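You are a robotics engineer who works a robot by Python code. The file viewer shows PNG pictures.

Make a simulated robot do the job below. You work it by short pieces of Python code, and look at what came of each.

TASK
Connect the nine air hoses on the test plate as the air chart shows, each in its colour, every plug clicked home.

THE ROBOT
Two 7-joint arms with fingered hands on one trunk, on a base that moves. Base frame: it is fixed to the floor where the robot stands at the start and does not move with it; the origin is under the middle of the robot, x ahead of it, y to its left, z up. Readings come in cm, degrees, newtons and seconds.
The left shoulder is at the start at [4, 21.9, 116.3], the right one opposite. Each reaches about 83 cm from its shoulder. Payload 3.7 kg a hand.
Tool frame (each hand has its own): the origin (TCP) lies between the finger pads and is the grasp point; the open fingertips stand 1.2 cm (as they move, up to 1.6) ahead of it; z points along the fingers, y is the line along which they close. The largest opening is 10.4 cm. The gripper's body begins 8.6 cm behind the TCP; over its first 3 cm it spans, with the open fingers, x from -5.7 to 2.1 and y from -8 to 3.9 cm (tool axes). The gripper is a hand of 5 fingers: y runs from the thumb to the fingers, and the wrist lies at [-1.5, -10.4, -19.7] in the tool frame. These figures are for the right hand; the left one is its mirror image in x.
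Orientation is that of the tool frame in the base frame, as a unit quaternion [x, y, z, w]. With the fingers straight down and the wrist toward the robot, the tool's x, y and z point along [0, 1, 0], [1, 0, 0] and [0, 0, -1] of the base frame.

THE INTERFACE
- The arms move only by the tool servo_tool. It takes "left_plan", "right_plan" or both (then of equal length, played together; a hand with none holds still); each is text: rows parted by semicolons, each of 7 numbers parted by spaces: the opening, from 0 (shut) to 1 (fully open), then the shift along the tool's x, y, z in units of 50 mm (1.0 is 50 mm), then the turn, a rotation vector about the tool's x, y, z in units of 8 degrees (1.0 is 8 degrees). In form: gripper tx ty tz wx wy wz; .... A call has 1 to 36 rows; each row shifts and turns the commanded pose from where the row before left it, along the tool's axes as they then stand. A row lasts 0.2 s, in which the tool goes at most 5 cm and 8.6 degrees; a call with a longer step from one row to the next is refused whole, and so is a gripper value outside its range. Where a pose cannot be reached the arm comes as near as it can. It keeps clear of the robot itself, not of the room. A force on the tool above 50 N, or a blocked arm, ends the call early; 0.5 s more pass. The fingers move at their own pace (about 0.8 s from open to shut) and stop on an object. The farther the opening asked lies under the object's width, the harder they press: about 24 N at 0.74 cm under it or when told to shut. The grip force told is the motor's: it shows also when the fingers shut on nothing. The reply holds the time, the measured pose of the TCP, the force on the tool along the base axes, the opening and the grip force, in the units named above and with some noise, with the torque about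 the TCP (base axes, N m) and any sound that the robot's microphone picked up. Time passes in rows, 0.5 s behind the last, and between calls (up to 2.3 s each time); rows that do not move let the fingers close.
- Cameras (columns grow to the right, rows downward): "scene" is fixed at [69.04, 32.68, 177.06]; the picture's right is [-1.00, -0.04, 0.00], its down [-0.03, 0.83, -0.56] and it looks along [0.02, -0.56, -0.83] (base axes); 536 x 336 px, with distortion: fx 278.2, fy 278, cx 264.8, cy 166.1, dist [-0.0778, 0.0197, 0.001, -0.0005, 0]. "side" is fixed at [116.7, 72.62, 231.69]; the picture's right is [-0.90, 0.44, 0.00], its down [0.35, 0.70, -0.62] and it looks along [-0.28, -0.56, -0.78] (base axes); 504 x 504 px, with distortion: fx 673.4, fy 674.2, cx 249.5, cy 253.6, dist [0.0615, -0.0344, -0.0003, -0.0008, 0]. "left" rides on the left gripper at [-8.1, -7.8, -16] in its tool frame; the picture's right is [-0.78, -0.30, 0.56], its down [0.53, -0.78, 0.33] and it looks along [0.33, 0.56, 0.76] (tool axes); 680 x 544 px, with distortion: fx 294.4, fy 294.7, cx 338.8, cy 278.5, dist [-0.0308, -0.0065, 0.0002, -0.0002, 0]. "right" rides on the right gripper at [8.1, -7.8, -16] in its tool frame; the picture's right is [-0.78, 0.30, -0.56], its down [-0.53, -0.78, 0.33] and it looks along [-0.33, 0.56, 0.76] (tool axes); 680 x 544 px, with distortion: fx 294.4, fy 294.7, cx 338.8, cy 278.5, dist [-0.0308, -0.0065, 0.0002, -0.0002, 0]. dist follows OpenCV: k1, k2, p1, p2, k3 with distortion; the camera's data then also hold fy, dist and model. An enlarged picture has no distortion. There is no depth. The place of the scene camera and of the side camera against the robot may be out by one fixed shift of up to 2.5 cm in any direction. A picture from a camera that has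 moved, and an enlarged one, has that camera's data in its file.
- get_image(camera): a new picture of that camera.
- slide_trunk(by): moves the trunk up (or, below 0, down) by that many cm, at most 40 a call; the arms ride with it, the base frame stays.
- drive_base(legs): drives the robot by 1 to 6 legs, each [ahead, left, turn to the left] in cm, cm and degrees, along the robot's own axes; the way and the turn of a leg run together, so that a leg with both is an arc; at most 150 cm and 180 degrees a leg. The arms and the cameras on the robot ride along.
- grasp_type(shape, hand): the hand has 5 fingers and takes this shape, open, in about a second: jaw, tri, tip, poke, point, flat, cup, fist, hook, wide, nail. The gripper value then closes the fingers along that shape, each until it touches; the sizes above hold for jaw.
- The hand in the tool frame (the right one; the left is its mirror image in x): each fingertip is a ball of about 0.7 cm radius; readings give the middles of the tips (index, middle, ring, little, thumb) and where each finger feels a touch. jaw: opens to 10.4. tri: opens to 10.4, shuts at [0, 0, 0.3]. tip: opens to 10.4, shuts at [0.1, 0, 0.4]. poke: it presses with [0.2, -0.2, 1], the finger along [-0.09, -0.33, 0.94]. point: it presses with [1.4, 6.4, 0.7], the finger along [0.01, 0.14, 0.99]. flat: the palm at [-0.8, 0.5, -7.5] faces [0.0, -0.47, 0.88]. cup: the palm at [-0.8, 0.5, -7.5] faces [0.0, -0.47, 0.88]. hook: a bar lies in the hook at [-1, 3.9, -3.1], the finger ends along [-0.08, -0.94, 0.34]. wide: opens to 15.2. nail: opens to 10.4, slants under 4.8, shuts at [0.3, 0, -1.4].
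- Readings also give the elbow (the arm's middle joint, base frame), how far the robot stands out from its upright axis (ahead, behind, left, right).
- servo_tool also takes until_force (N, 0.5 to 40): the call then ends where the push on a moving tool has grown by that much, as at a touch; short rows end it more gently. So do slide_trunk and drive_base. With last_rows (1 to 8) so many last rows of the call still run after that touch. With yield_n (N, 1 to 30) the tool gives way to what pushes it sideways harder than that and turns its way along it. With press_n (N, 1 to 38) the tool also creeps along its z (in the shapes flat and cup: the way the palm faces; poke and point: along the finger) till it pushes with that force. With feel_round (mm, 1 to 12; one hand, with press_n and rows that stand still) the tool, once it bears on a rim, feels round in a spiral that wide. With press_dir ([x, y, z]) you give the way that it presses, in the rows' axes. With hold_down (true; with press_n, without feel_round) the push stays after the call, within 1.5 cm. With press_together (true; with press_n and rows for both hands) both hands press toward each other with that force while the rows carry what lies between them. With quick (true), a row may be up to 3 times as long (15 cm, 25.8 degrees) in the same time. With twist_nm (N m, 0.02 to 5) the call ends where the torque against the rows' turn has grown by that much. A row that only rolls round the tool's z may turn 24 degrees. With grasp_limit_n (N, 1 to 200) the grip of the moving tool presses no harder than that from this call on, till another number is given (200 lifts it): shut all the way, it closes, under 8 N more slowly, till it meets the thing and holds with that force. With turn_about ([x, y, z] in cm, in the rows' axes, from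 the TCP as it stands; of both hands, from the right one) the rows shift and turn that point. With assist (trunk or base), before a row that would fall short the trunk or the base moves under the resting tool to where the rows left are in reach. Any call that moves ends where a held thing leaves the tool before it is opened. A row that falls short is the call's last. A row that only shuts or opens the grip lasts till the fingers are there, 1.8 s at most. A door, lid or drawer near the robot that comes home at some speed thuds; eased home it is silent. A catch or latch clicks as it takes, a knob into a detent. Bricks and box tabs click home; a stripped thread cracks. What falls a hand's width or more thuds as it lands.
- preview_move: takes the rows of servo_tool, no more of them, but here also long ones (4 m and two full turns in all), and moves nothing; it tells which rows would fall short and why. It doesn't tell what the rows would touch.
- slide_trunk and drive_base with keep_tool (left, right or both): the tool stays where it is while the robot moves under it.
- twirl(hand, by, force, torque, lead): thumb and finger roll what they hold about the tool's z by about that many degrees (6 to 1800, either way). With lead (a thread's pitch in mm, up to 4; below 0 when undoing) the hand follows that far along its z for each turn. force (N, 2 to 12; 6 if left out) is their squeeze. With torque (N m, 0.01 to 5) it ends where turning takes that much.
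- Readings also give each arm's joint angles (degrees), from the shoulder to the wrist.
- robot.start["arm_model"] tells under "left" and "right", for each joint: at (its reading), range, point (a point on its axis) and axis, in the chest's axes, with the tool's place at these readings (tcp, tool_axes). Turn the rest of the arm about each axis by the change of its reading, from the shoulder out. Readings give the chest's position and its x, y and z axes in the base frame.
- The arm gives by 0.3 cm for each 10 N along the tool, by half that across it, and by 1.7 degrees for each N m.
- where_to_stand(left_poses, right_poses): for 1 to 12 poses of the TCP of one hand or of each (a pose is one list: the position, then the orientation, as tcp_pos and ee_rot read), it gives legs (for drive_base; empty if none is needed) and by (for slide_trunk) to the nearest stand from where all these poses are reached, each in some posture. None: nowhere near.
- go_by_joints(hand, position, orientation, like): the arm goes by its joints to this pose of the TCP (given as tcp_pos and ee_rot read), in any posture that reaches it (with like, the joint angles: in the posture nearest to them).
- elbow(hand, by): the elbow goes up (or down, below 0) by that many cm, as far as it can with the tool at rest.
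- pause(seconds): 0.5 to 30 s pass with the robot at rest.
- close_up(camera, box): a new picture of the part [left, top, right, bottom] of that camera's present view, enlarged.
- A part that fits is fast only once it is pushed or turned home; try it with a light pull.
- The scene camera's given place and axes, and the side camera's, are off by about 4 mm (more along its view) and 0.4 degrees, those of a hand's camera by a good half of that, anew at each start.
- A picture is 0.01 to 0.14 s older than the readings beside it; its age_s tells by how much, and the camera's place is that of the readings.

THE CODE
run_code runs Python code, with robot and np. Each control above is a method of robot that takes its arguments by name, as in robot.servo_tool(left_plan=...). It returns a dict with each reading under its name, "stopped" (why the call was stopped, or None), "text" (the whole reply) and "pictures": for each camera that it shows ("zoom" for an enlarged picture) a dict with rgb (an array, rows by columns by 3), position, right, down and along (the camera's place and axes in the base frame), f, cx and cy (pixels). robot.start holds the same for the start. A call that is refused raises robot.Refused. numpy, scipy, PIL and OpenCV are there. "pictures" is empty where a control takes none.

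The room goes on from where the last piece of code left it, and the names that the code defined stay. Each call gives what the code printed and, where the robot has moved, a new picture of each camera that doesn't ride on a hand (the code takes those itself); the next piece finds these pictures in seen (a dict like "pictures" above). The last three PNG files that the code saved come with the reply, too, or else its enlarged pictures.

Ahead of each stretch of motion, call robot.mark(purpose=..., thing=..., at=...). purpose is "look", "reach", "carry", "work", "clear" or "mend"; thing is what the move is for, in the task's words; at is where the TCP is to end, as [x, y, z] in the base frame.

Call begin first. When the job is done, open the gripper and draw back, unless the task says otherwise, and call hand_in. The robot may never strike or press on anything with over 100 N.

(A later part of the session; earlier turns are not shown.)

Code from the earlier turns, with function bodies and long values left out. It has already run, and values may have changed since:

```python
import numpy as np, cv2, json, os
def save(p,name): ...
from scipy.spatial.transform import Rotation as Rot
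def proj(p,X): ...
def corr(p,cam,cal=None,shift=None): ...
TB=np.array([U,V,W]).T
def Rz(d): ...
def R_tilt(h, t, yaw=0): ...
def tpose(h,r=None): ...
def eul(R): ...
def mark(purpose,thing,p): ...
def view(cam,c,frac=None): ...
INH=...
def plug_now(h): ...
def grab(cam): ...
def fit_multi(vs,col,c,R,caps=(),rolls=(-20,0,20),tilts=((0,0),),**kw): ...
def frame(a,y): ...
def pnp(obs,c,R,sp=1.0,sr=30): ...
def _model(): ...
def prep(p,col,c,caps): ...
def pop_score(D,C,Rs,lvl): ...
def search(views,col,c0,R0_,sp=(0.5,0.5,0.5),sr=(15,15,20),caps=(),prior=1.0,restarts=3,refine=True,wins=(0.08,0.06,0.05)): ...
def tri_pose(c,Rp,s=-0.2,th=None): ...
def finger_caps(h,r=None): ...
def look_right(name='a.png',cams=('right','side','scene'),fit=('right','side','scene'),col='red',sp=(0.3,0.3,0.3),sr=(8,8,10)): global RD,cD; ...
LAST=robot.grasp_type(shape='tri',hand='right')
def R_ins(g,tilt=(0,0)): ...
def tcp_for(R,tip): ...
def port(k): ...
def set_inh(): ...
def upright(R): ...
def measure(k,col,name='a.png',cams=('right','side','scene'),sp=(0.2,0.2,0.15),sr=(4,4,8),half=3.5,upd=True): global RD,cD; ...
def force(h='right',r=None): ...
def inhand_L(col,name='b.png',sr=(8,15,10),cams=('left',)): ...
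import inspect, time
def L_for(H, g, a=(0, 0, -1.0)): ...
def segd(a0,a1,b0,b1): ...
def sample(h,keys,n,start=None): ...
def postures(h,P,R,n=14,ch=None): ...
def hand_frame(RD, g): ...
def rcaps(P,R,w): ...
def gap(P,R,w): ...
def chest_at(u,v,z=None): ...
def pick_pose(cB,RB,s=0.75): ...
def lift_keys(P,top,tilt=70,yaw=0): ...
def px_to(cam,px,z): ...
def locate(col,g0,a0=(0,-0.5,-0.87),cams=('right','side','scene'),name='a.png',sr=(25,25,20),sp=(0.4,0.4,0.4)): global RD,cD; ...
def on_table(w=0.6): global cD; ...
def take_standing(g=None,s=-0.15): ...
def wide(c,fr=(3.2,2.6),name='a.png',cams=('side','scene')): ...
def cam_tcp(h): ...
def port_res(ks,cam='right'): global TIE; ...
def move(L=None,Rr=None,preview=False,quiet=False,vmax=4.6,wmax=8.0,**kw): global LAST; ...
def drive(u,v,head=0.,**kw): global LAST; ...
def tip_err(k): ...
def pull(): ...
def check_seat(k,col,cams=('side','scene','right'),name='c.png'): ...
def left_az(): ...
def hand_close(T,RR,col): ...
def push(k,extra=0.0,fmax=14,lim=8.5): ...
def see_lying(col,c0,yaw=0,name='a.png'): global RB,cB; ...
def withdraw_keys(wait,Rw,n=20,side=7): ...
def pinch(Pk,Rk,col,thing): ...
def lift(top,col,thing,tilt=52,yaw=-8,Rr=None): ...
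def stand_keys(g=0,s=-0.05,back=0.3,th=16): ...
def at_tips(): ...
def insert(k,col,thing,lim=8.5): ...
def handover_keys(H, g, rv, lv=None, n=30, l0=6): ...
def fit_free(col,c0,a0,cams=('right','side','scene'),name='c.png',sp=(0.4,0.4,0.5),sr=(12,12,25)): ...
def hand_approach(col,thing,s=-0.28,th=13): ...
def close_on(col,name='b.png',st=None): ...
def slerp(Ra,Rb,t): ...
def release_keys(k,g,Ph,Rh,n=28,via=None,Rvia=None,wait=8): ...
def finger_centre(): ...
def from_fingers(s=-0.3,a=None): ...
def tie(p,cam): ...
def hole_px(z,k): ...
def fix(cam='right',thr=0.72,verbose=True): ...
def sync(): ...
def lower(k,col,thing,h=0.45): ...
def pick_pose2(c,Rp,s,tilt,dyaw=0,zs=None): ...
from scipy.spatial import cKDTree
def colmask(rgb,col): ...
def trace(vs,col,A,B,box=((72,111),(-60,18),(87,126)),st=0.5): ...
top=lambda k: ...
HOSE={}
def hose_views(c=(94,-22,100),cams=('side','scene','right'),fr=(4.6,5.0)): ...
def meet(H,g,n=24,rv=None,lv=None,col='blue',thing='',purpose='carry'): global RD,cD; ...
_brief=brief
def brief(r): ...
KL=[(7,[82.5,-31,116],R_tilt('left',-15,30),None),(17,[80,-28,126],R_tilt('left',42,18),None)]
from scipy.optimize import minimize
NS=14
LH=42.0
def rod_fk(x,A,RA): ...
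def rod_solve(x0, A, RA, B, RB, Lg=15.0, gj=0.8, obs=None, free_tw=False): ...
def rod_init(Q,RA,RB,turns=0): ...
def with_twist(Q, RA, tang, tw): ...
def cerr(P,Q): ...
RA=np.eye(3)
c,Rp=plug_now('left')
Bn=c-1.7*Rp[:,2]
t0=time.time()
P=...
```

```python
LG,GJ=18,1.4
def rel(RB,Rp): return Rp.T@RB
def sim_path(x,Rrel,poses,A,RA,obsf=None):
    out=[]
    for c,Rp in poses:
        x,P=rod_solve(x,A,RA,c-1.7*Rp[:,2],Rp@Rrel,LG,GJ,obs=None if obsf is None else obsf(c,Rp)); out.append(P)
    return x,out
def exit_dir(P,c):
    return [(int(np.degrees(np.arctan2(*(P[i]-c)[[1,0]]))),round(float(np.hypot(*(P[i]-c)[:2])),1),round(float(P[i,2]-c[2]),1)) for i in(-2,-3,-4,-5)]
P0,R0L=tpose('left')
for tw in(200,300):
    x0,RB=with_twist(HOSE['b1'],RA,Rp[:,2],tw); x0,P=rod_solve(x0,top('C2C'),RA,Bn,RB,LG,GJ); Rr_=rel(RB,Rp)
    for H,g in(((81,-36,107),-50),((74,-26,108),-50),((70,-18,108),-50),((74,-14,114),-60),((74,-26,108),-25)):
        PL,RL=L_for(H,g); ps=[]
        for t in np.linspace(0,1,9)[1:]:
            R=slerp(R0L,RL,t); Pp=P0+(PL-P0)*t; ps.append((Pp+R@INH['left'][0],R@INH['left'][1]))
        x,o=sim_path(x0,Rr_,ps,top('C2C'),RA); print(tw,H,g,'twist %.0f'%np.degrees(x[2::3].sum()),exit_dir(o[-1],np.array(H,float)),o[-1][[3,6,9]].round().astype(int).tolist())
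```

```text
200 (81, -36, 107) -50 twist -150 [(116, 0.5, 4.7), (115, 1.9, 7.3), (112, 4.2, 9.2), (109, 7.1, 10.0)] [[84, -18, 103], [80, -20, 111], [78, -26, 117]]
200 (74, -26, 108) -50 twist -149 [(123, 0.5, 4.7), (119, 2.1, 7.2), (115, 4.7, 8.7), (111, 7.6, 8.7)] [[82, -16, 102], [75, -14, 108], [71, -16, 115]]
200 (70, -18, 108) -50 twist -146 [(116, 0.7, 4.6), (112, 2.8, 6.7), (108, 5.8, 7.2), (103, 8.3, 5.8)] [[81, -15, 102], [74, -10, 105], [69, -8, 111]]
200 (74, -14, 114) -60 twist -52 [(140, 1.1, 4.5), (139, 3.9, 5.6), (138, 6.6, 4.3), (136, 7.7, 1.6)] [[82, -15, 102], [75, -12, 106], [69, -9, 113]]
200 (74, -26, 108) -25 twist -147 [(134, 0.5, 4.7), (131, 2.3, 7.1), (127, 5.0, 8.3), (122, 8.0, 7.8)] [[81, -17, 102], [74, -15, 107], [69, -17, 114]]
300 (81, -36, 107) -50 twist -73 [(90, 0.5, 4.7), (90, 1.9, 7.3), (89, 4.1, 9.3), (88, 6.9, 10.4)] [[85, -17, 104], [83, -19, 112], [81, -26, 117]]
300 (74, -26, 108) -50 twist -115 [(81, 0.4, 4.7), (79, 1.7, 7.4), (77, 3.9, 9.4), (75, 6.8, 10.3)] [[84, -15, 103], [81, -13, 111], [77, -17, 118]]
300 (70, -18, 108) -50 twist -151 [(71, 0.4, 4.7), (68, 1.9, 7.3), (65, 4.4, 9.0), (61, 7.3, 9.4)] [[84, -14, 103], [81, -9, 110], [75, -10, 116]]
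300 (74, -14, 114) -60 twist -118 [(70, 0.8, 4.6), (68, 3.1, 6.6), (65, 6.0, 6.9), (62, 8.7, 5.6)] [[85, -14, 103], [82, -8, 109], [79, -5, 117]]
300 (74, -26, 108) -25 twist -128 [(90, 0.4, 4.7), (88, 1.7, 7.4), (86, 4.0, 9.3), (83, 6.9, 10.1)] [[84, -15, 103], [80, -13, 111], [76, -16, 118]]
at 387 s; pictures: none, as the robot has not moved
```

```python
def hand_spheres(h,P,R):
    m=1 if h=='right' else -1
    S_=[((0,2.6,-2.3),0.9),((0,3.9,-4),1),((0.5,3.5,-6.5),1.1),((0,-2.8,-2.3),0.9),((0,-4.3,-4),1.1),((0,-4,-6.5),1.5),((0,-3,-8.5),1.8),
        ((0.2,1.8,-9),2.1),((-3.5,1.8,-8.8),2.2),((-1.7,1.8,-9),2.2),((-2.5,1.5,-5),2.0),((-4.2,1,-5.8),1.6),((-0.2,-1.5,-11),2.4),((-3.2,-1.5,-11),2.5),((-1.5,-4,-13),3.2),((-1.5,-7,-16),3.6),((-1.5,-10.4,-19.7),5),((8.1,-7.8,-16),2.2),((5,-8.3,-17),1.2),((2.5,-8.8,-17.5),1.5)]
    C=np.array([s[0] for s in S_],float)*[m,1,1]; return P+C@R.T,np.array([s[1] for s in S_])
def sim_left(x,Rrel,keys,A,RA,n=26,start=None,other=None):
    path=sample('left',keys,int(keys[-1][0]),start=start); out=[]
    for Pp,R,_ in path[1:]:
        c,Rp_=Pp+R@INH['left'][0],R@INH['left'][1]; ob=hand_spheres('left',Pp,R)
        if other is not None: ob=(np.vstack([ob[0],other[0]]),np.r_[ob[1],other[1]])
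        x,P=rod_solve(x,A,RA,c-1.7*Rp_[:,2],Rp_@Rrel,LG,GJ,obs=ob); out.append(P)
    gp=(np.linalg.norm(P[1:-1,None]-ob[0][None],axis=2)-ob[1]).min()
    return x,out,gp
t0=time.time(); X0={}
for tw in(220,320):
    x0,RB=with_twist(HOSE['b1'],RA,Rp[:,2],tw); x0,P=rod_solve(x0,top('C2C'),RA,Bn,RB,LG,GJ); X0[tw]=(x0,rel(RB,Rp))
for H,g,via in(((80,-35,107),-50,None),((80,-35,107),-50,((74,-22,120),-15,45)),((80,-35,107),-50,((72,-14,120),-25,20)),((74,-26,108),-50,((70,-14,120),-25,20))):
    PL,RL=L_for(H,g); K=[(20,PL,RL,None)] if via is None else [(10,via[0],R_tilt('left',via[1],via[2]),None),(20,PL,RL,None)]
    for tw in X0:
        x,o,gp=sim_left(*X0[tw],K,top('C2C'),RA); print(tw,H,via,'twist %.0f'%np.degrees(x[2::3].sum()),'gap %.1f'%gp,exit_dir(o[-1],np.array(H,float)))
print(time.time()-t0)
```

```text
220 (80, -35, 107) None twist -0 gap 0.3 [(-178, 1.0, 4.5), (177, 3.6, 6.1), (173, 6.5, 5.6), (168, 8.6, 3.5)]
320 (80, -35, 107) None twist 65 gap 0.2 [(171, 1.4, 4.3), (169, 4.3, 5.2), (167, 7.1, 4.3), (164, 9.2, 2.2)]
220 (80, -35, 107) ((74, -22, 120), -15, 45) twist -0 gap 0.3 [(-178, 1.0, 4.5), (177, 3.6, 6.1), (173, 6.5, 5.6), (168, 8.6, 3.5)]
320 (80, -35, 107) ((74, -22, 120), -15, 45) twist 65 gap 0.2 [(171, 1.4, 4.3), (169, 4.3, 5.2), (167, 7.1, 4.3), (164, 9.2, 2.2)]
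220 (80, -35, 107) ((72, -14, 120), -25, 20) twist -0 gap 0.3 [(-178, 1.0, 4.5), (177, 3.6, 6.1), (173, 6.5, 5.6), (168, 8.6, 3.5)]
320 (80, -35, 107) ((72, -14, 120), -25, 20) twist 65 gap 0.2 [(171, 1.4, 4.3), (169, 4.3, 5.2), (167, 7.1, 4.3), (164, 9.2, 2.2)]
220 (74, -26, 108) ((70, -14, 120), -25, 20) twist -17 gap 0.3 [(179, 1.3, 4.4), (176, 4.1, 5.5), (172, 7.0, 4.7), (167, 8.9, 2.5)]
320 (74, -26, 108) ((70, -14, 120), -25, 20) twist 71 gap 0.3 [(177, 1.3, 4.4), (173, 4.2, 5.3), (170, 7.0, 4.3), (165, 8.8, 2.1)]
20.35712432861328
at 387 s; pictures: none, as the robot has not moved
```

```python
t0=time.time(); H=(78,-30,108); PL,RL=L_for(H,-50); res_=[]
for p1,y1 in(((79,-14,124),-20),((79,-14,124),-55),((78,-2,120),-20),((78,-2,120),-55),((70,-12,120),0),((70,-12,120),-35)):
    for p2,y2 in(((74,-4,112),-20),((74,-4,112),15),((68,-12,110),10)):
        K=[(6,p1,R_tilt('left',25,y1),None),(14,p2,R_tilt('left',-60,y2),None),(20,PL,RL,None)]
        o_=[]
        for tw in(270,):
            if tw not in X0:
                x0,RB=with_twist(HOSE['b1'],RA,Rp[:,2],tw); x0,P=rod_solve(x0,top('C2C'),RA,Bn,RB,LG,GJ); X0[tw]=(x0,rel(RB,Rp))
            x,o,gp=sim_left(*X0[tw],K,top('C2C'),RA); o_.append((int(np.degrees(x[2::3].sum())),exit_dir(o[-1],np.array(H,float))[2]))
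        print(p1,y1,p2,y2,o_)
print(time.time()-t0)
```

```text
(79, -14, 124) -20 (74, -4, 112) -20 [(-108, (94, 3.9, 9.4))]
(79, -14, 124) -20 (74, -4, 112) 15 [(43, (172, 6.1, 6.5))]
(79, -14, 124) -20 (68, -12, 110) 10 [(43, (172, 6.1, 6.5))]
(79, -14, 124) -55 (74, -4, 112) -20 [(-108, (94, 3.9, 9.4))]
(79, -14, 124) -55 (74, -4, 112) 15 [(43, (172, 6.1, 6.5))]
(79, -14, 124) -55 (68, -12, 110) 10 [(43, (172, 6.1, 6.5))]
(78, -2, 120) -20 (74, -4, 112) -20 [(-108, (94, 3.9, 9.4))]
(78, -2, 120) -20 (74, -4, 112) 15 [(43, (172, 6.1, 6.5))]
(78, -2, 120) -20 (68, -12, 110) 10 [(43, (172, 6.1, 6.5))]
(78, -2, 120) -55 (74, -4, 112) -20 [(-108, (94, 3.9, 9.4))]
(78, -2, 120) -55 (74, -4, 112) 15 [(43, (172, 6.1, 6.5))]
(78, -2, 120) -55 (68, -12, 110) 10 [(43, (172, 6.1, 6.5))]
(70, -12, 120) 0 (74, -4, 112) -20 [(-108, (94, 3.9, 9.4))]
(70, -12, 120) 0 (74, -4, 112) 15 [(43, (172, 6.1, 6.5))]
(70, -12, 120) 0 (68, -12, 110) 10 [(43, (172, 6.1, 6.5))]
(70, -12, 120) -35 (74, -4, 112) -20 [(-108, (94, 3.9, 9.4))]
(70, -12, 120) -35 (74, -4, 112) 15 [(43, (172, 6.1, 6.5))]
(70, -12, 120) -35 (68, -12, 110) 10 [(43, (172, 6.1, 6.5))]
52.97925686836243
at 387 s; pictures: none, as the robot has not moved
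```

```python
for tw in(180,360):
    x0,RB=with_twist(HOSE['b1'],RA,Rp[:,2],tw); x0,P=rod_solve(x0,top('C2C'),RA,Bn,RB,LG,GJ); X0[tw]=(x0,rel(RB,Rp))
H=(77,-29,108); PL,RL=L_for(H,-46)
for p1,y1,p2,t2,y2 in(((76,-18,124),-20,(73,-8,112),-65,-25),((76,-18,124),-25,(73,-8,112),-65,-45),((75,-20,124),-25,(72,-16,113),-65,-45),((72,-14,122),-10,(68,-8,110),-65,-25)):
    K=[(6,p1,R_tilt('left',15,y1),None),(14,p2,R_tilt('left',t2,y2),None),(22,PL,RL,None)]; o_=[]
    for tw in(180,270,360):
        x,o,gp=sim_left(*X0[tw],K,top('C2C'),RA); o_.append((exit_dir(o[-1],np.array(H,float))[2],round(min(cKDTree(HOSE['y1']).query(P)[0].min() for P in o),1)))
    cl=min((np.linalg.norm(HOSE['y1'][:,None]-hand_spheres('left',p,r)[0][None],axis=2)-hand_spheres('left',p,r)[1]).min() for p,r,_ in sample('left',K,22))
    print(p1,y1,p2,y2,o_,'hand-yellow %.1f'%cl,end=' '); move(L=K,preview=True)
```

```text
(76, -18, 124) -20 (73, -8, 112) -25 [((175, 6.4, 6.0), np.float64(5.4)), ((174, 6.4, 5.9), np.float64(4.5)), ((175, 6.6, 5.4), np.float64(4.2))] hand-yellow 10.5 Traceback (most recent call last):
  File "code190", line 10, in <module>
    print(p1,y1,p2,y2,o_,'hand-yellow %.1f'%cl,end=' '); move(L=K,preview=True)
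                                                         ~~~~^^^^^^^^^^^^^^^^^^
  File "code133", line 18, in move
    if n>36: raise Exception('too many rows')
             ^^^^^^^^^^^^^^^^^^^^^^^^^^^^^^^^
Exception: too many rows
at 387 s; pictures: none, as the robot has not moved
```

```python
t0=time.time()
for p1,p2 in(((78,-12,124),(76,-2,113)),((77,-18,124),(74,-12,114)),((80,-26,126),(78,-24,116))):
    for y in(-30,-50,-70,-90):
        K=[(7,p1,R_tilt('left',25,y),None),(15,p2,R_tilt('left',-65,y),None),(23,PL,RL,None)]; o_=[]
        for tw in(220,320):
            x,o,gp=sim_left(*X0[tw],K,top('C2C'),RA); o_.append((exit_dir(o[-1],np.array(H,float))[2],round(float(min(cKDTree(HOSE['y1']).query(P)[0].min() for P in o)),1)))
        print(p1,p2,y,o_)
print(time.time()-t0)
```

```text
(78, -12, 124) (76, -2, 113) -30 [((112, 4.2, 9.2), 4.9), ((79, 3.8, 9.5), 3.4)]
(78, -12, 124) (76, -2, 113) -50 [((112, 4.2, 9.2), 4.2), ((79, 3.8, 9.5), 2.9)]
(78, -12, 124) (76, -2, 113) -70 [((112, 4.2, 9.2), 3.0), ((79, 3.8, 9.5), 2.4)]
(78, -12, 124) (76, -2, 113) -90 [((112, 4.2, 9.2), 2.5), ((79, 3.8, 9.5), 1.8)]
(77, -18, 124) (74, -12, 114) -30 [((175, 6.4, 6.0), 4.8), ((174, 6.5, 5.8), 4.3)]
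(77, -18, 124) (74, -12, 114) -50 [((112, 4.2, 9.2), 4.3), ((79, 3.8, 9.5), 3.6)]
(77, -18, 124) (74, -12, 114) -70 [((112, 4.2, 9.2), 3.8), ((79, 3.8, 9.5), 3.3)]
(77, -18, 124) (74, -12, 114) -90 [((112, 4.2, 9.2), 3.4), ((79, 3.8, 9.5), 2.5)]
(80, -26, 126) (78, -24, 116) -30 [((145, 4.5, 7.7), 5.4), ((79, 3.8, 9.5), 5.1)]
(80, -26, 126) (78, -24, 116) -50 [((112, 4.2, 9.2), 5.1), ((79, 3.8, 9.5), 4.7)]
(80, -26, 126) (78, -24, 116) -70 [((112, 4.2, 9.2), 5.1), ((79, 3.8, 9.5), 4.4)]
(80, -26, 126) (78, -24, 116) -90 [((112, 4.2, 9.2), 4.8), ((79, 3.8, 9.5), 4.0)]
78.52602648735046
at 387 s; pictures: none, as the robot has not moved
```

```python
for p1,y1,p2,t2,y2 in(((79,-24,125),-45,(76,-20,116),-60,-60),((78,-20,125),-45,(75,-15,116),-60,-58)):
    K=[(10,p1,R_tilt('left',18,y1),None),(22,p2,R_tilt('left',t2,y2),None)]; K2=[(20,PL,RL,None)]; o_=[]
    for tw in(180,270,360):
        x,o,gp=sim_left(*X0[tw],K,top('C2C'),RA); mid=exit_dir(o[-1],np.array(p2,float))[2]
        x,o,gp=sim_left(x,X0[tw][1],K2,top('C2C'),RA,start=(np.array(p2,float),R_tilt('left',t2,y2))); o_.append((mid,exit_dir(o[-1],np.array(H,float))[2]))
    cl=min((np.linalg.norm(HOSE['y1'][:,None]-hand_spheres('left',p,r)[0][None],axis=2)-hand_spheres('left',p,r)[1]).min() for p,r,_ in sample('left',K,22))
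    print(o_,'hand-yellow %.1f'%cl,end=' '); move(L=K,preview=True)
```

```text
[((111, 7.0, 6.1), (175, 6.4, 6.0)), ((75, 6.3, 7.6), (174, 6.4, 5.9)), ((71, 6.1, 7.8), (175, 6.6, 5.4))] hand-yellow 8.5 26 rows: every row is in reach
[((113, 7.1, 4.9), (175, 6.4, 6.0)), ((73, 6.6, 6.7), (174, 6.4, 5.9)), ((71, 6.8, 6.6), (175, 6.6, 5.4))] hand-yellow 8.5 26 rows: every row is in reach
at 387 s; pictures: scene, side
```

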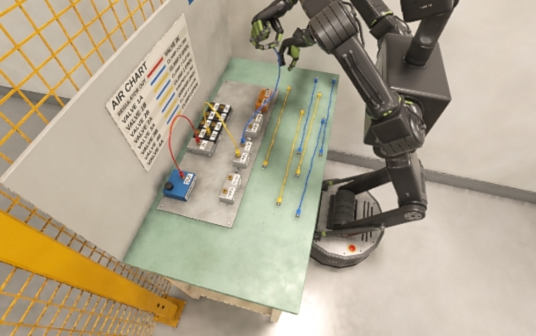

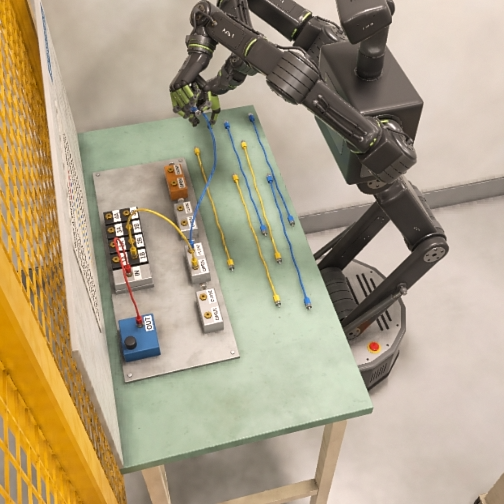

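```python
def sim_left(x,Rrel,keys,A,RA,start=None,dens=1.0,verbose=False):
    n0=keys[-1][0]; n=int(n0*dens); path=sample('left',[(t*n/n0,p,r,g) for t,p,r,g in keys],n,start=start); out=[]; jump=0; Pl=None
    for Pp,R,_ in path[1:]:
        c,Rp_=Pp+R@INH['left'][0],R@INH['left'][1]; ob=hand_spheres('left',Pp,R)
        x,P=rod_solve(x,A,RA,c-1.7*Rp_[:,2],Rp_@Rrel,LG,GJ,obs=ob); out.append(P)
        if Pl is not None: jump=max(jump,np.linalg.norm(P-Pl,axis=1).max())
        Pl=P
        if verbose: print(Pp.round(),((P[[-3,-5,-7,-9]]-Pp)@R).round().astype(int).tolist())
    return x,out,jump
t0=time.time(); H=(75,-26,108); PL,RL=L_for(H,-48)
for p1,y1,p2,y2 in(((78,-6,123),0,(78,4,110),0),((78,-6,123),-15,(80,5,110),-20),((74,-8,122),10,(72,0,110),10),((74,-8,122),-15,(73,-2,110),-20)):
    K=[(10,p1,R_tilt('left',25,y1),None),(26,p2,R_tilt('left',-68,y2),None),(33,(70,-12,108),R_tilt('left',-72,(y2+42)/2),None),(40,PL,RL,None)]; o_=[]
    for tw in(220,320):
        x,o,jp=sim_left(*X0[tw],K,top('C2C'),RA); o_.append((exit_dir(o[25],np.array(p2,float))[2],exit_dir(o[-1],np.array(H,float))[2],'jump %.1f'%jp,round(float(min(cKDTree(HOSE['y1']).query(P)[0].min() for P in o)),1)))
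    print(p1,y1,p2,y2,o_)
print(time.time()-t0)
```

```text
(78, -6, 123) 0 (78, 4, 110) 0 [((-136, 6.5, 6.9), (174, 6.7, 5.3), 'jump 5.0', 4.9), ((-156, 6.9, 4.5), (174, 6.8, 5.2), 'jump 3.7', 3.9)]
(78, -6, 123) -15 (80, 5, 110) -20 [((-144, 6.5, 6.6), (174, 6.7, 5.3), 'jump 5.7', 4.6), ((-164, 6.8, 4.1), (174, 6.8, 5.2), 'jump 4.1', 3.4)]
(74, -8, 122) 10 (72, 0, 110) 10 [((-126, 6.7, 6.3), (174, 6.7, 5.3), 'jump 5.7', 5.2), ((-149, 6.8, 3.6), (174, 6.8, 5.2), 'jump 3.4', 4.5)]
(74, -8, 122) -15 (73, -2, 110) -20 [((-149, 6.6, 5.2), (174, 6.7, 5.3), 'jump 5.0', 5.0), ((131, 6.0, 1.9), (174, 6.8, 5.2), 'jump 4.9', 4.0)]
27.188751697540283
at 387 s; pictures: none, as the robot has not moved
```

```python
def right_spheres(P,R,w=1.1):
    y=w/2+0.55; S_=[]
    for x in(0.88,-0.88): S_+=[((x,y+0.55,-0.45),0.7),((x,y+1.2,-1.5),0.8),((x,y+1.9,-2.8),0.8),((x,y+2.5,-4.2),0.9),((x*1.1,y+2.2,-6.3),1.0)]
    S_+=[((0,-y-0.5,-0.8),0.8),((0,-y-1.2,-2.1),0.9),((0,-y-2.1,-3.4),0.9),((0,-y-2.9,-4.8),1.1),((0.2,-3.8,-6.6),1.5),((0,-3,-8.5),1.8),
        ((-2.5,-0.6,-6.4),0.7),((-2.5,0.4,-4.9),0.8),((-2.7,2.2,-4.6),0.9),((-3.7,-0.55,-6.9),0.7),((-4.0,0.4,-5.6),0.8),((-4.4,1.9,-5.6),0.85),
        ((0.2,1.8,-9),2.1),((-3.5,1.8,-8.8),2.2),((-1.7,1.8,-9),2.2),((-0.2,-1.5,-11),2.4),((-3.2,-1.5,-11),2.5),((-1.5,-4,-13),3.2),((-1.5,-7,-16),3.6),((-1.5,-10.4,-19.7),5),((8.1,-7.8,-16),2.2),((5,-8.3,-17),1.2),((2.5,-8.8,-17.5),1.5)]
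    return P+np.array([s[0] for s in S_],float)@R.T,np.array([s[1] for s in S_])
def cat(*o): return np.vstack([a[0] for a in o]),np.concatenate([a[1] for a in o])
def end_moment(x): X=x.reshape(-1,3); return np.degrees(X[-1]*2/(LH/NS)).round(1)
H=np.array((82,-35,107.)); g=-50; PL,RL=L_for(H,g)
x,o,jp=sim_left(*X0[270],[(24,PL,RL,None)],top('C2C'),RA); Rrel=X0[270][1]; Rp_=RL@INH['left'][1]
print('wrapped',exit_dir(o[-1],H),'curvature deg/cm',end_moment(x))
for th in(0,8):
    T,RR=tri_pose(H,frame([0,0,-1.],Rz(g)@[1,0,0]),s=-0.5,th=th); ob=right_spheres(T,RR)
    Q=o[-1]; Qm=np.vstack([Q,(Q[1:]+Q[:-1])/2]); print('th',th,'clearance to right hand %.2f'%(np.linalg.norm(Qm[:,None]-ob[0][None],axis=2)-ob[1]-0.3)[np.linalg.norm(Qm-H,axis=1)>3.5].min())
    inh=(RR.T@(H-T),RR.T@Rp_); xx=x.copy()
    for t in np.linspace(0,1,9): xx,P=rod_solve(xx,top('C2C'),RA,H+[0,0,1.7],Rp_@Rrel,LG,GJ,obs=cat(ob,hand_spheres('left',PL+t*np.array([-6,8,10]),RL)))
    xx,P=rod_solve(xx,top('C2C'),RA,H+[0,0,1.7],Rp_@Rrel,LG,GJ,obs=ob); print(' alone',((P[[-2,-3,-4,-5]]-T)@RR).round(1).tolist(),end_moment(xx))
    Rf=Rz(55)@RR; Tf=port('1A')+[0,0,3.1]-Rf@inh[0]
    for Pp,R,_ in sample('right',[(12,[97,-33,104],Rz(25)@RR,None),(24,Tf,Rf,None)],24,start=(T,RR))[1:]:
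        c,Rq=Pp+R@inh[0],R@inh[1]; xx,P=rod_solve(xx,top('C2C'),RA,c-1.7*Rq[:,2],Rq@Rrel,LG,GJ,obs=right_spheres(Pp,R))
    print(' at 1A',((P[[-2,-3,-4,-5]]-Pp)@R).round(1).tolist(),end_moment(xx),P[::2].round().astype(int).tolist())
    xx,P=rod_solve(xx,top('C2C'),RA,c-1.7*Rq[:,2],Rq@Rrel,LG,GJ); print(' free',end_moment(xx),P[::2].round().astype(int).tolist())
```

```text
wrapped [(177, 1.2, 4.4), (175, 4.0, 5.6), (172, 6.9, 4.9), (168, 9.2, 3.0)] curvature deg/cm [15.  -0.6  0.6]
th 0 clearance to right hand 1.13
 alone [[-0.5, -0.4, -3.8], [-1.3, -1.9, -6.2], [-1.5, -4.5, -7.8], [-0.8, -7.3, -8.3]] [ 8.3 -0.5 -1.5]
 at 1A [[-0.5, -0.3, -3.8], [-1.5, -1.4, -6.4], [-2.8, -2.9, -8.6], [-3.9, -4.9, -10.6]] [ 7.6 -0.6  0.4] [[86, -17, 95], [86, -18, 101], [87, -20, 106], [91, -23, 110], [96, -24, 109], [101, -23, 106], [104, -20, 102], [106, -19, 96]]
 free [0.6 0.3 0.7] [[86, -17, 95], [86, -17, 101], [88, -17, 107], [92, -17, 111], [98, -18, 111], [103, -19, 108], [105, -19, 102], [106, -19, 96]]
th 8 clearance to right hand 0.95
 alone [[-0.2, -0.3, -3.8], [-1.1, -1.8, -6.2], [-1.6, -4.4, -7.7], [-1.0, -7.3, -7.9]] [ 9.6 -3.1 -1.1]
 at 1A [[-0.1, -0.3, -3.8], [-1.1, -1.3, -6.4], [-2.5, -2.9, -8.6], [-3.7, -4.9, -10.5]] [ 8.6 -2.1  0.4] [[86, -17, 95], [86, -18, 101], [87, -21, 106], [91, -24, 109], [96, -26, 108], [101, -24, 105], [105, -21, 102], [106, -19, 96]]
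 free [0.6 0.3 0.7] [[86, -17, 95], [86, -17, 101], [88, -17, 107], [92, -17, 111], [98, -18, 111], [103, -19, 108], [105, -19, 102], [106, -19, 96]]
at 387 s; pictures: none, as the robot has not moved
```

```python
H=np.array((81.5,-34,106.)); g=-52; PL,RL=L_for(H,g)
T,RR=tri_pose(H,frame([0,0,-1.],Rz(g+2)@[1,0,0]),s=-0.5,th=6); pre=T+RR[:,0]*0.5+[0,0,8.5]
KL=[(24,PL,RL,None),(30,PL,RL,None)]; KR=[(14,None,None,None),(23,[78.5,-41,116],RR,None),(30,pre,RR,0.22)]
if move(L=KL,Rr=KR,preview=True):
    mark('mend','blue hose plug, to the right hand',PL); move(L=KL,Rr=KR); fix(thr=0.6)
    cD,RD=plug_now('left')
    look_right(name='a.png',cams=('left','right','side','scene'),fit=('right','side','scene'),col='blue',sp=(0.3,0.3,0.3),sr=(15,15,15))
    save(grab('right'),'b.png'); P,R=tpose('left'); print([RD.T@(P+R@np.array(LAST['left_fingertips'][i])-cD) for i in(0,4)])
    HOSE['b1']=trace(hose_views((82,-30,104),fr=(5,5),cams=('side','scene','right','left')),'blue',top('C2C'),cD-1.7*RD[:,2],box=((66,100),(-50,-5),(87,122)))
```

```text
30 rows: every row is in reach
t=394.5 stopped=None
 l P[ 82.1  -34.69 105.07] e[ 58.5 -71.8  19.6] F[ 0.1 -0.1  0. ] w=0.30 gf=10.6 q[ 68  24 -92 126  -6 -89 171]
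 r P[ 81.88 -33.41 115.55] e[-50.2   6.1   0. ] F[0.  0.  0.7] w=2.23 gf=0.0 q[ 125   10 -104   96   92 -100  131]
  | left_touch: [[-0.17, 0.45, -1.18], -, -, -, [0.02, -0.94, -1.44]]
  elbows [ 66.   3. 110.] [ 65. -56. 139.]
  off target {'left': array([ 0.17, -0.  ,  0.06]), 'right': array([0.09, 0.22, 0.14])}
fix right [0.03 0.01 0.  ] raw-cam [ 0.06 -0.06  0.07] {'C3O': (0.72, 0.01), 'C3C': (0.83, 0.01)}
scores [107.9, 107.8] edges 284 inliers 246
plug [ 81.28 -33.87 106.18] [ 0.07  0.07 -0.99] in hand [-1.77 -0.04  9.24] [-0.   -0.01  1.  ] tips in plug frame [array([ 2.23, -2.22, -8.78]), array([ 1.88, -0.49, -8.79]), array([-1.66, -2.13, -8.88])]
[array([ 0.37, -0.87,  0.67]), array([-0.57,  1.04,  0.61])]
blue no path
at 394 s; pictures: scene, side, a.png, b.png
```

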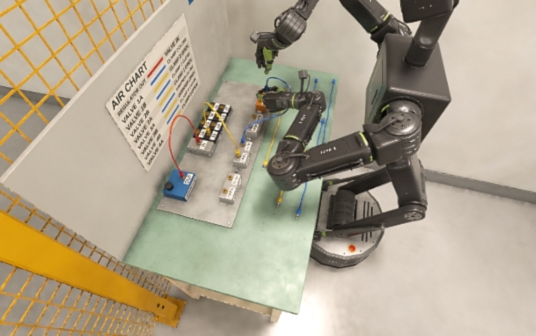

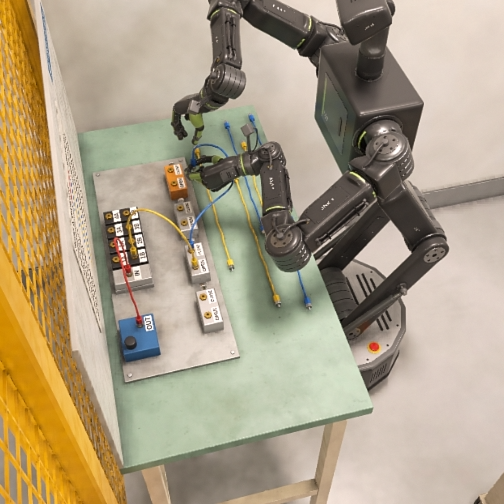

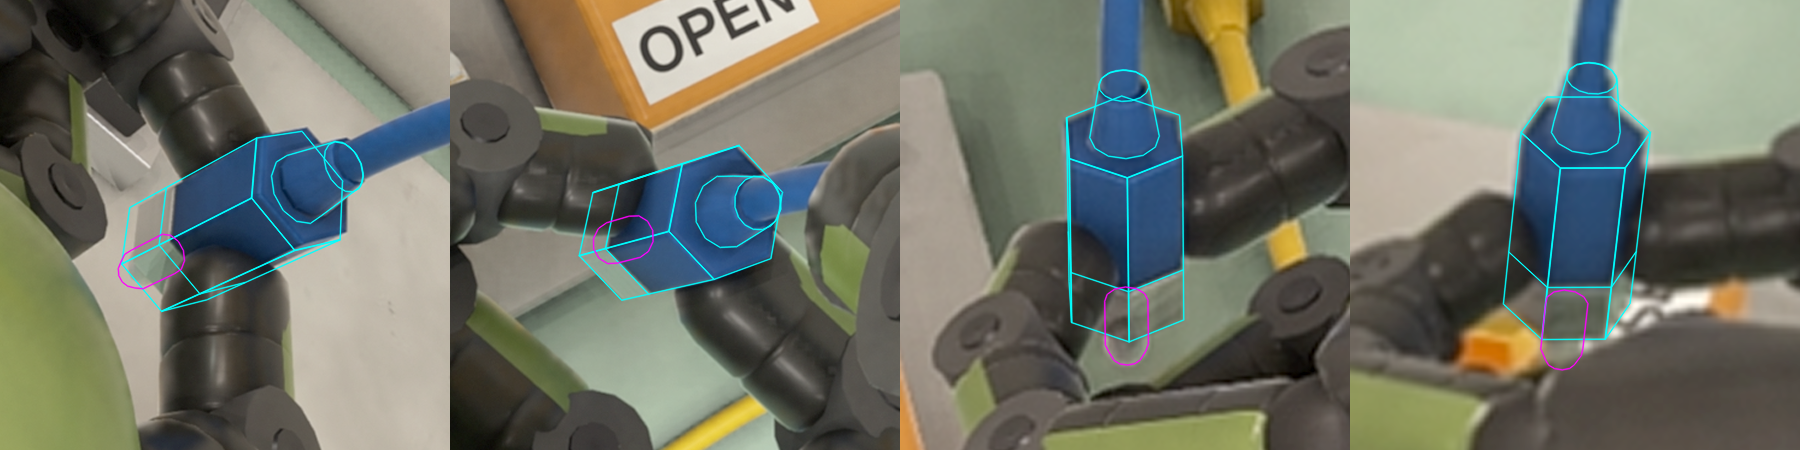

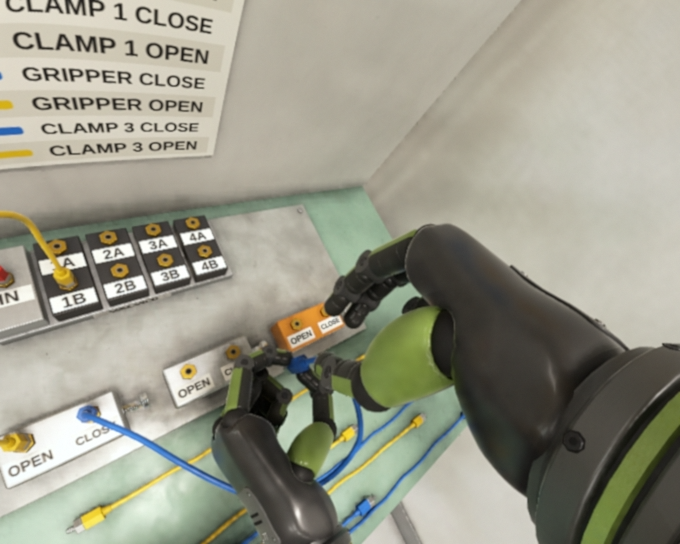

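```python
def near_hose(col,c,r=10,st=0.25):
    vs=[v for v in(view('side',c+[0,0,3],frac=10),view('scene',c+[0,0,3],frac=8),corr(grab('left'),'left'),corr(grab('right'),'right')) if v is not None]
    G=c+np.stack(np.meshgrid(np.arange(-r,r,st),np.arange(-r,r,st),np.arange(1.5,r,st),indexing='ij'),-1).reshape(-1,3); W=G@TB.T; D=[]
    for p in vs:
        dt=cv2.distanceTransform((~colmask(p['rgb'],col)).astype(np.uint8),cv2.DIST_L2,5); zz=(W-p['position'])@p['along']
        ok=zz>3; uv=np.full((len(G),2),-1.); uv[ok]=proj(p,W[ok]); H_,W_=dt.shape
        ok&=(uv[:,0]>=0)&(uv[:,0]<W_-1)&(uv[:,1]>=0)&(uv[:,1]<H_-1); d=np.full(len(G),1.0)
        d[ok]=np.minimum(dt[uv[ok,1].round().astype(int),uv[ok,0].round().astype(int)]*zz[ok]/p['f'],1.0); D.append(d)
    X=G[np.sort(np.array(D),0)[2]<0.08]; n=np.linalg.norm(X-c,axis=1)
    return np.array([np.median(X[(n>a)&(n<a+1)],0) for a in np.arange(2,r) if ((n>a)&(n<a+1)).any()])
Qh=near_hose('blue',cD); print([(int(np.degrees(np.arctan2(*(q-cD)[[1,0]]))),round(float(np.hypot(*(q-cD)[:2])),1),round(float(q[2]-cD[2]),1)) for q in Qh])
print('left az',left_az())
for g in(-50,-40,-30):
    for th in(0,6):
        T,RR=tri_pose(cD,frame(RD[:,2],Rz(g)@[1,0,0]),s=-0.35,th=th); ob=right_spheres(T,RR,2.2)
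        print(g,th,eul(RR).round(),'hose gap %.2f'%(np.linalg.norm(Qh[:,None]-ob[0][None],axis=2)-ob[1]-0.3).min(),'fingers',gap(T,RR,1.0).ravel())
```

```text
[(108, 0.8, 2.2), (180, 0.2, 3.2), (-140, 2.0, 4.0), (-157, 3.2, 4.5), (-165, 4.9, 4.0), (-171, 6.8, 3.0), (180, 7.8, 2.8), (158, 7.0, 6.5)]
left az -65.02727790183347
-50 0 [-50.   6.   0.] hose gap 0.45 fingers [-0.18  0.89  0.74  0.15  0.54  0.14]
-50 6 [-50.  12.   1.] hose gap 0.38 fingers [-0.12  0.92  0.69  0.12  0.54  0.14]
-40 0 [-40.   6.  -1.] hose gap 0.75 fingers [-0.28  0.94  0.64  0.31  0.64 -0.  ]
-40 6 [-40.  12.  -1.] hose gap 0.80 fingers [-0.21  0.97  0.59  0.27  0.64 -0.01]
-30 0 [-30.   6.  -2.] hose gap 0.89 fingers [-0.35  0.97  0.53  0.45  0.73 -0.15]
-30 6 [-30.  12.  -2.] hose gap 0.95 fingers [-0.28  1.    0.48  0.42  0.73 -0.16]
at 394 s; pictures: 1753_zoom.png, 1755_zoom.png
```

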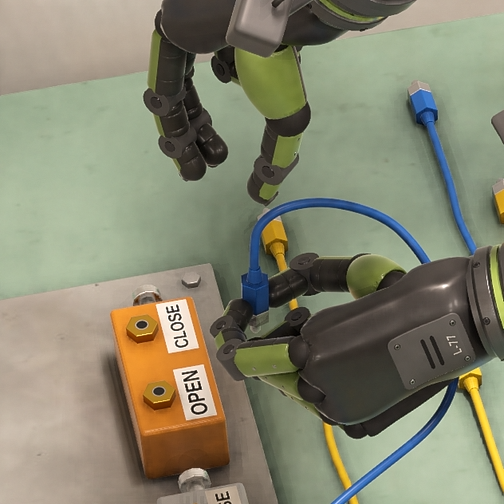

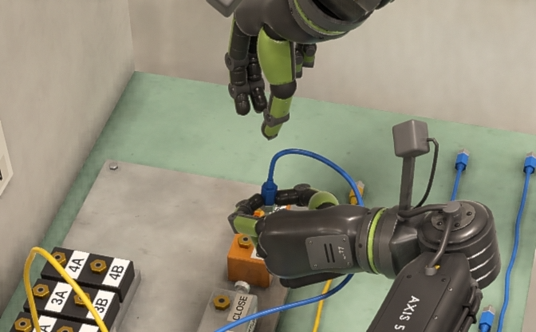

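```python
T,RR=tri_pose(cD,frame(RD[:,2],Rz(-55)@[1,0,0]),s=-0.42,th=5); up=-RD[:,2]; print(eul(RR),gap(T,RR,1.0).ravel())
mark('reach','blue hose plug in the left hand',T)
move(Rr=[(6,T+up*3.5+RR[:,0]*0.3,RR,0.22),(11,T+up*0.05,RR,0.2),(12,T+up*0.05,RR,0.2)],quiet=True); fix(thr=0.6)
look_right(name='a.png',col='blue',sp=(0.2,0.2,0.15),sr=(6,6,10)); q,s=at_tips(); print(LAST['left_grip_width'],force('left'),force())
```

```text
[-55.09  10.84   1.02] [-0.02  0.91  0.77  0.08  0.53  0.25]
fix right [0.07 0.07 0.04] raw-cam [ 0.1  -0.03  0.06] {'1A': (0.91, 0.01), '2A': (0.92, 0.01), '2B': (0.9, 0.01), '3A': (0.91, 0.01), '3B': (0.9, 0.01), '4A': (0.92, 0.01), '4B': (0.92, 0.01), 'C3O': (0.76, 0.01), 'GO': (0.86, 0.01)}
scores [78.3, 78.0] edges 193 inliers 170
plug [ 81.3  -33.91 106.05] [ 0.05  0.06 -1.  ] in hand [-0.06  0.21  0.93] [-0.12  0.    0.99] tips in plug frame [array([ 1.7 , -0.4 , -0.58]), array([ 1.27,  1.3 , -0.36]), array([-1.92, -0.52, -0.66])]
at tips [0.01 0.2 ] s -0.58 axis [-0.12  0.    0.99]
0.3 [ 0.58  0.64 -1.  ] [-0.76 -0.27  0.1 ]
at 397 s; pictures: scene, side, a.png
```

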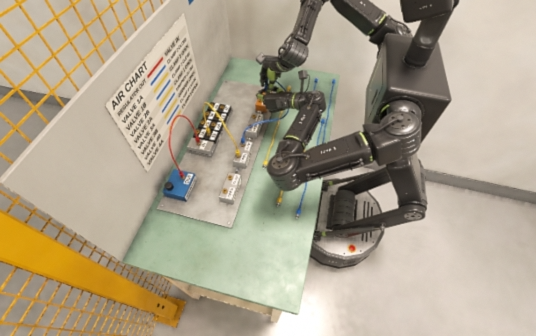

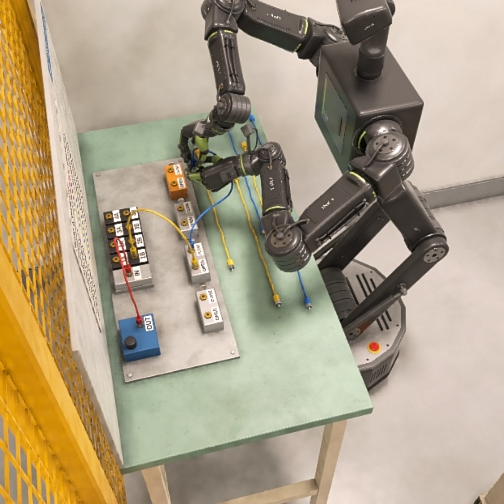

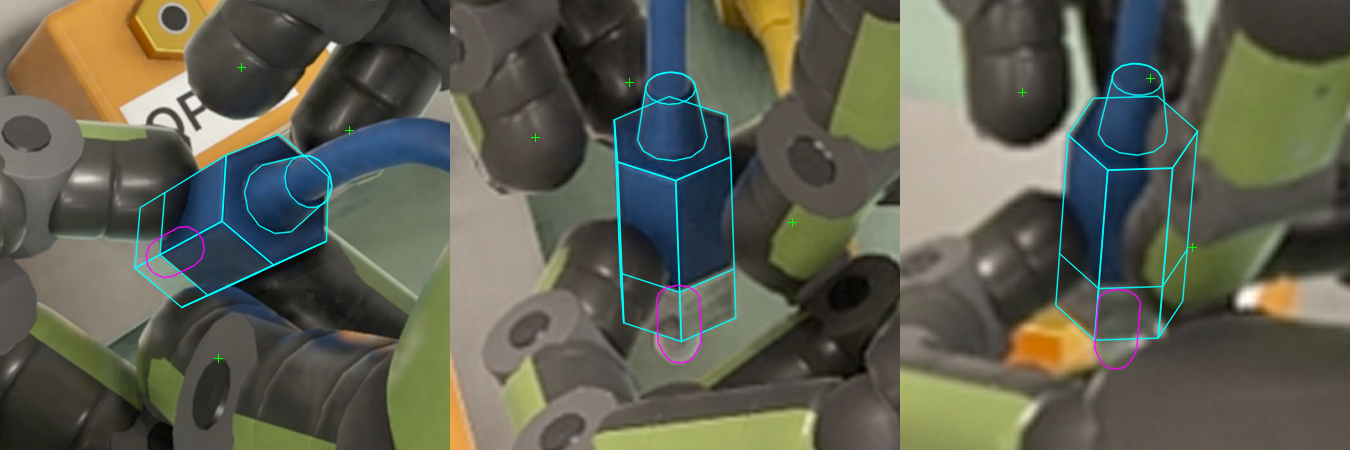

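```python
GO_=0.055
def close_on(col,name='b.png',st=None,op=None,lim=13):
    op=GO_ if op is None else op
    q,s=at_tips(); P,R=tpose('right'); d=R@np.array([q[0]-0.0,q[1]-0.15,0])
    if st is not None: d=d+RD[:,2]*(st-s)
    d=0.85*d*(np.linalg.norm(d)>0.08)
    K=[(2,P+d,R,None),(3,P+d,R,op),(6,P+d,R,op)] if d.any() else [(1,P,R,op),(4,P,R,op)]
    move(Rr=K,grasp_limit_n=lim); fix(thr=0.6,verbose=False)
    look_right(name=name,col=col,sp=(0.12,0.12,0.12),sr=(4,4,12)); at_tips(); print(np.array(LAST['right_fingertips'])[[0,1,4]].ravel())
close_on('blue',st=-0.33)
```

```text
at tips [0.01 0.2 ] s -0.58 axis [-0.12  0.    0.99]
t=399.2 stopped=None
 l P[ 82.02 -34.64 105.02] e[ 58.5 -71.8  19.7] F[-0.   0.  -0.4] w=0.30 gf=10.6 q[ 68  24 -92 126  -6 -89 171]
 r P[ 81.18 -34.   106.88] e[-54.9  10.9   1.1] F[ 0.3 -0.1  0.1] w=0.67 gf=5.7 q[ 118   11 -111  106   85  -93  149]
  | left_touch: [[-0.12, 0.41, -1.17], -, -, -, [0.02, -0.96, -1.34]]
  | right_touch: [[0.57, 0.62, 0.48], [-0.6, 0.55, 0.53], -, -, [0.17, -0.72, 0.24]]
  elbows [ 66.   3. 110.] [ 67. -56. 136.]
  off target {'right': array([ 0.04, -0.16,  0.1 ])}
scores [46.7, 46.4] edges 125 inliers 112
plug [ 81.3  -33.91 106.12] [ 0.08  0.08 -0.99] in hand [0.03 0.09 0.68] [-0.08 -0.    1.  ] tips in plug frame [array([ 1.06, -0.59, -0.36]), array([ 0.46,  1.14, -0.37]), array([-1.21, -0.26, -0.43])]
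at tips [0.05 0.09] s -0.32 axis [-0.08 -0.    1.  ]
[ 0.93  0.92  0.39 -0.89  0.87  0.24 -0.05 -1.14  0.24]
at 399 s; pictures: scene, side, b.png
```

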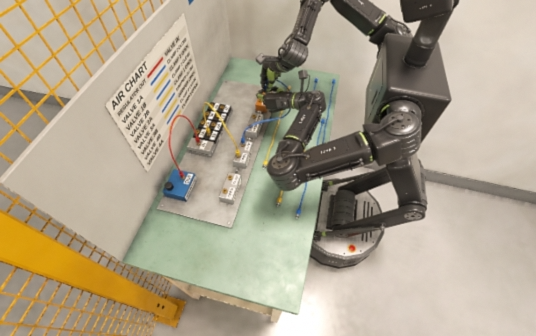

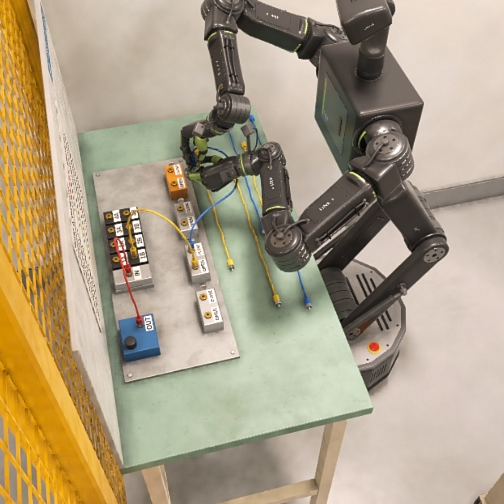

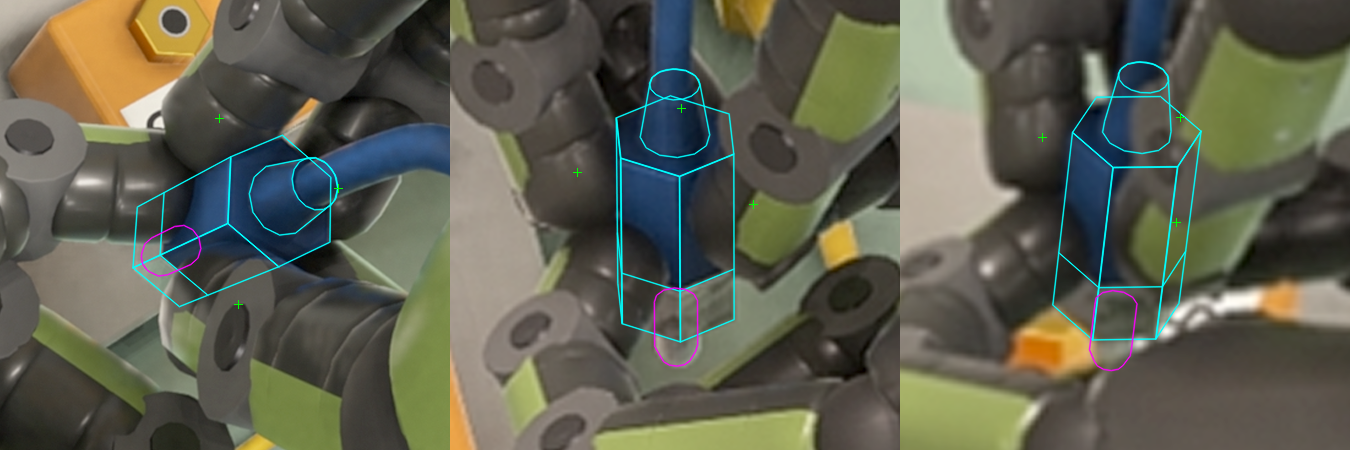

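```python
P,R=tpose('right'); move(Rr=[(1,P,R,0.02),(2,P,R,0.02)],grasp_limit_n=10,quiet=True); print(LAST['right_grip_width'],LAST['right_gripper_force'],np.array(LAST['right_fingertips'])[[0,1,4]].ravel())
P,R=tpose('left'); z=R[:,2].copy(); z[2]=0; z/=np.linalg.norm(z)
KL=[(2,P,R,0.22),(3,P,R,0.22),(7,P-z*3.5+[0,0,0.0],R,None),(12,P-z*9+[0,0,3],R,None),(20,P-z*18+[0,0,9],slerp(R,R_tilt('left',0,0),0.3),None)]
if move(L=KL,preview=True):
    mark('clear','blue hose plug',KL[-1][1]); move(L=KL); fix(thr=0.6)
    look_right(name='a.png',col='blue',sp=(0.25,0.25,0.2),sr=(15,15,20)); at_tips(); print(np.array(LAST['right_fingertips'])[[0,1,4]].ravel()); save(grab('right'),'b.png'); wide([84,-28,102.],fr=(4.5,3.6),name='e.png')
```

```text
0.52 9.9 [ 0.93  0.92  0.39 -0.93  0.93  0.39 -0.05 -1.14  0.24]
20 rows: left hand would fall short: row 12, 13, 14, 15, 16, 17, 18, 19, 20 (row 12: joint 4 at its end (1 is at the shoulder); short by 0.6 cm and 0.0 degrees; the last pose is in reach with the trunk moved by -15.0 cm; with assist the robot looks for a place from which the rows are in reach)
at 400 s; pictures: scene, side
```

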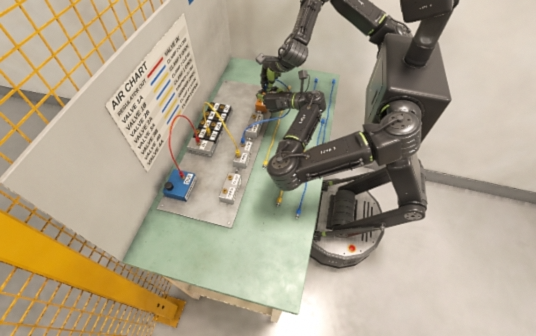

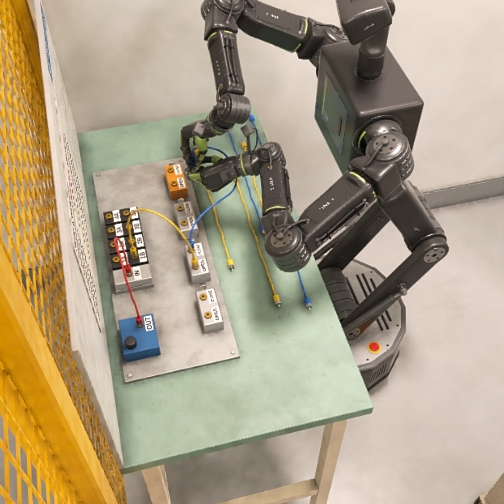

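```python
P,R=tpose('left')
KL=[(2,P,R,0.22),(3,P,R,0.22),(7,P-z*3.3,Rz(-6)@R,None),(12,P+[-3.8,8,3],Rz(-22)@R,None),(20,P+[-4,19,9],slerp(Rz(-40)@R,R_tilt('left',0,0),0.15),None)]
if move(L=KL,preview=True):
    mark('clear','blue hose plug',KL[-1][1]); move(L=KL); fix(thr=0.6)
    look_right(name='a.png',col='blue',sp=(0.25,0.25,0.2),sr=(15,15,20)); at_tips(); print(np.array(LAST['right_fingertips'])[[0,1,4]].ravel()); save(grab('right'),'b.png'); wide([84,-28,102.],fr=(4.5,3.6),name='e.png')
```

```text
20 rows: every row is in reach
t=405.7 stopped=None
 l P[ 77.9  -15.79 113.99] e[  9.6 -61.7  10.6] F[-0.8  0.1 -0.4] w=2.23 gf=0.0 q[ 92  78 -88 126  99 -28  69]
 r P[ 81.09 -33.88 106.79] e[-54.9  10.8   1.1] F[-0.7 -0.7  0.7] w=0.46 gf=8.2 q[ 118   11 -111  106   85  -93  149]
  | right_touch: [[0.45, 0.59, 0.39], [-0.51, 0.53, 0.56], -, -, [0.19, -0.68, 0.28]]
  elbows [ 46.  22. 122.] [ 67. -56. 136.]
  off target {'left': array([-0.13, -0.18, -0.02])}
fix right [ 0.01  0.04 -0.02] raw-cam [-0.03  0.03  0.07] {'1A': (0.91, 0.01), '2A': (0.91, 0.0), '2B': (0.89, 0.01), '3A': (0.91, 0.01), '3B': (0.91, 0.01), '4A': (0.92, 0.01), '4B': (0.91, 0.0), 'C3O': (0.75, 0.0), 'C3C': (0.81, 0.01), 'GO': (0.9, 0.01)}
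scores [83.1, 83.0] edges 178 inliers 159
plug [ 81.25 -33.81 106.06] [ 0.06  0.12 -0.99] in hand [0.   0.07 0.73] [-0.07 -0.04  1.  ] tips in plug frame [array([ 0.91, -0.73, -0.34]), array([ 0.6 ,  1.12, -0.31]), array([-1.22, -0.2 , -0.43])]
at tips [0.03 0.09] s -0.37 axis [-0.07 -0.04  1.  ]
[ 0.94  0.8   0.48 -0.93  0.93  0.39 -0.05 -1.14  0.24]
at 406 s; pictures: scene, side, a.png, b.png, e.png
```

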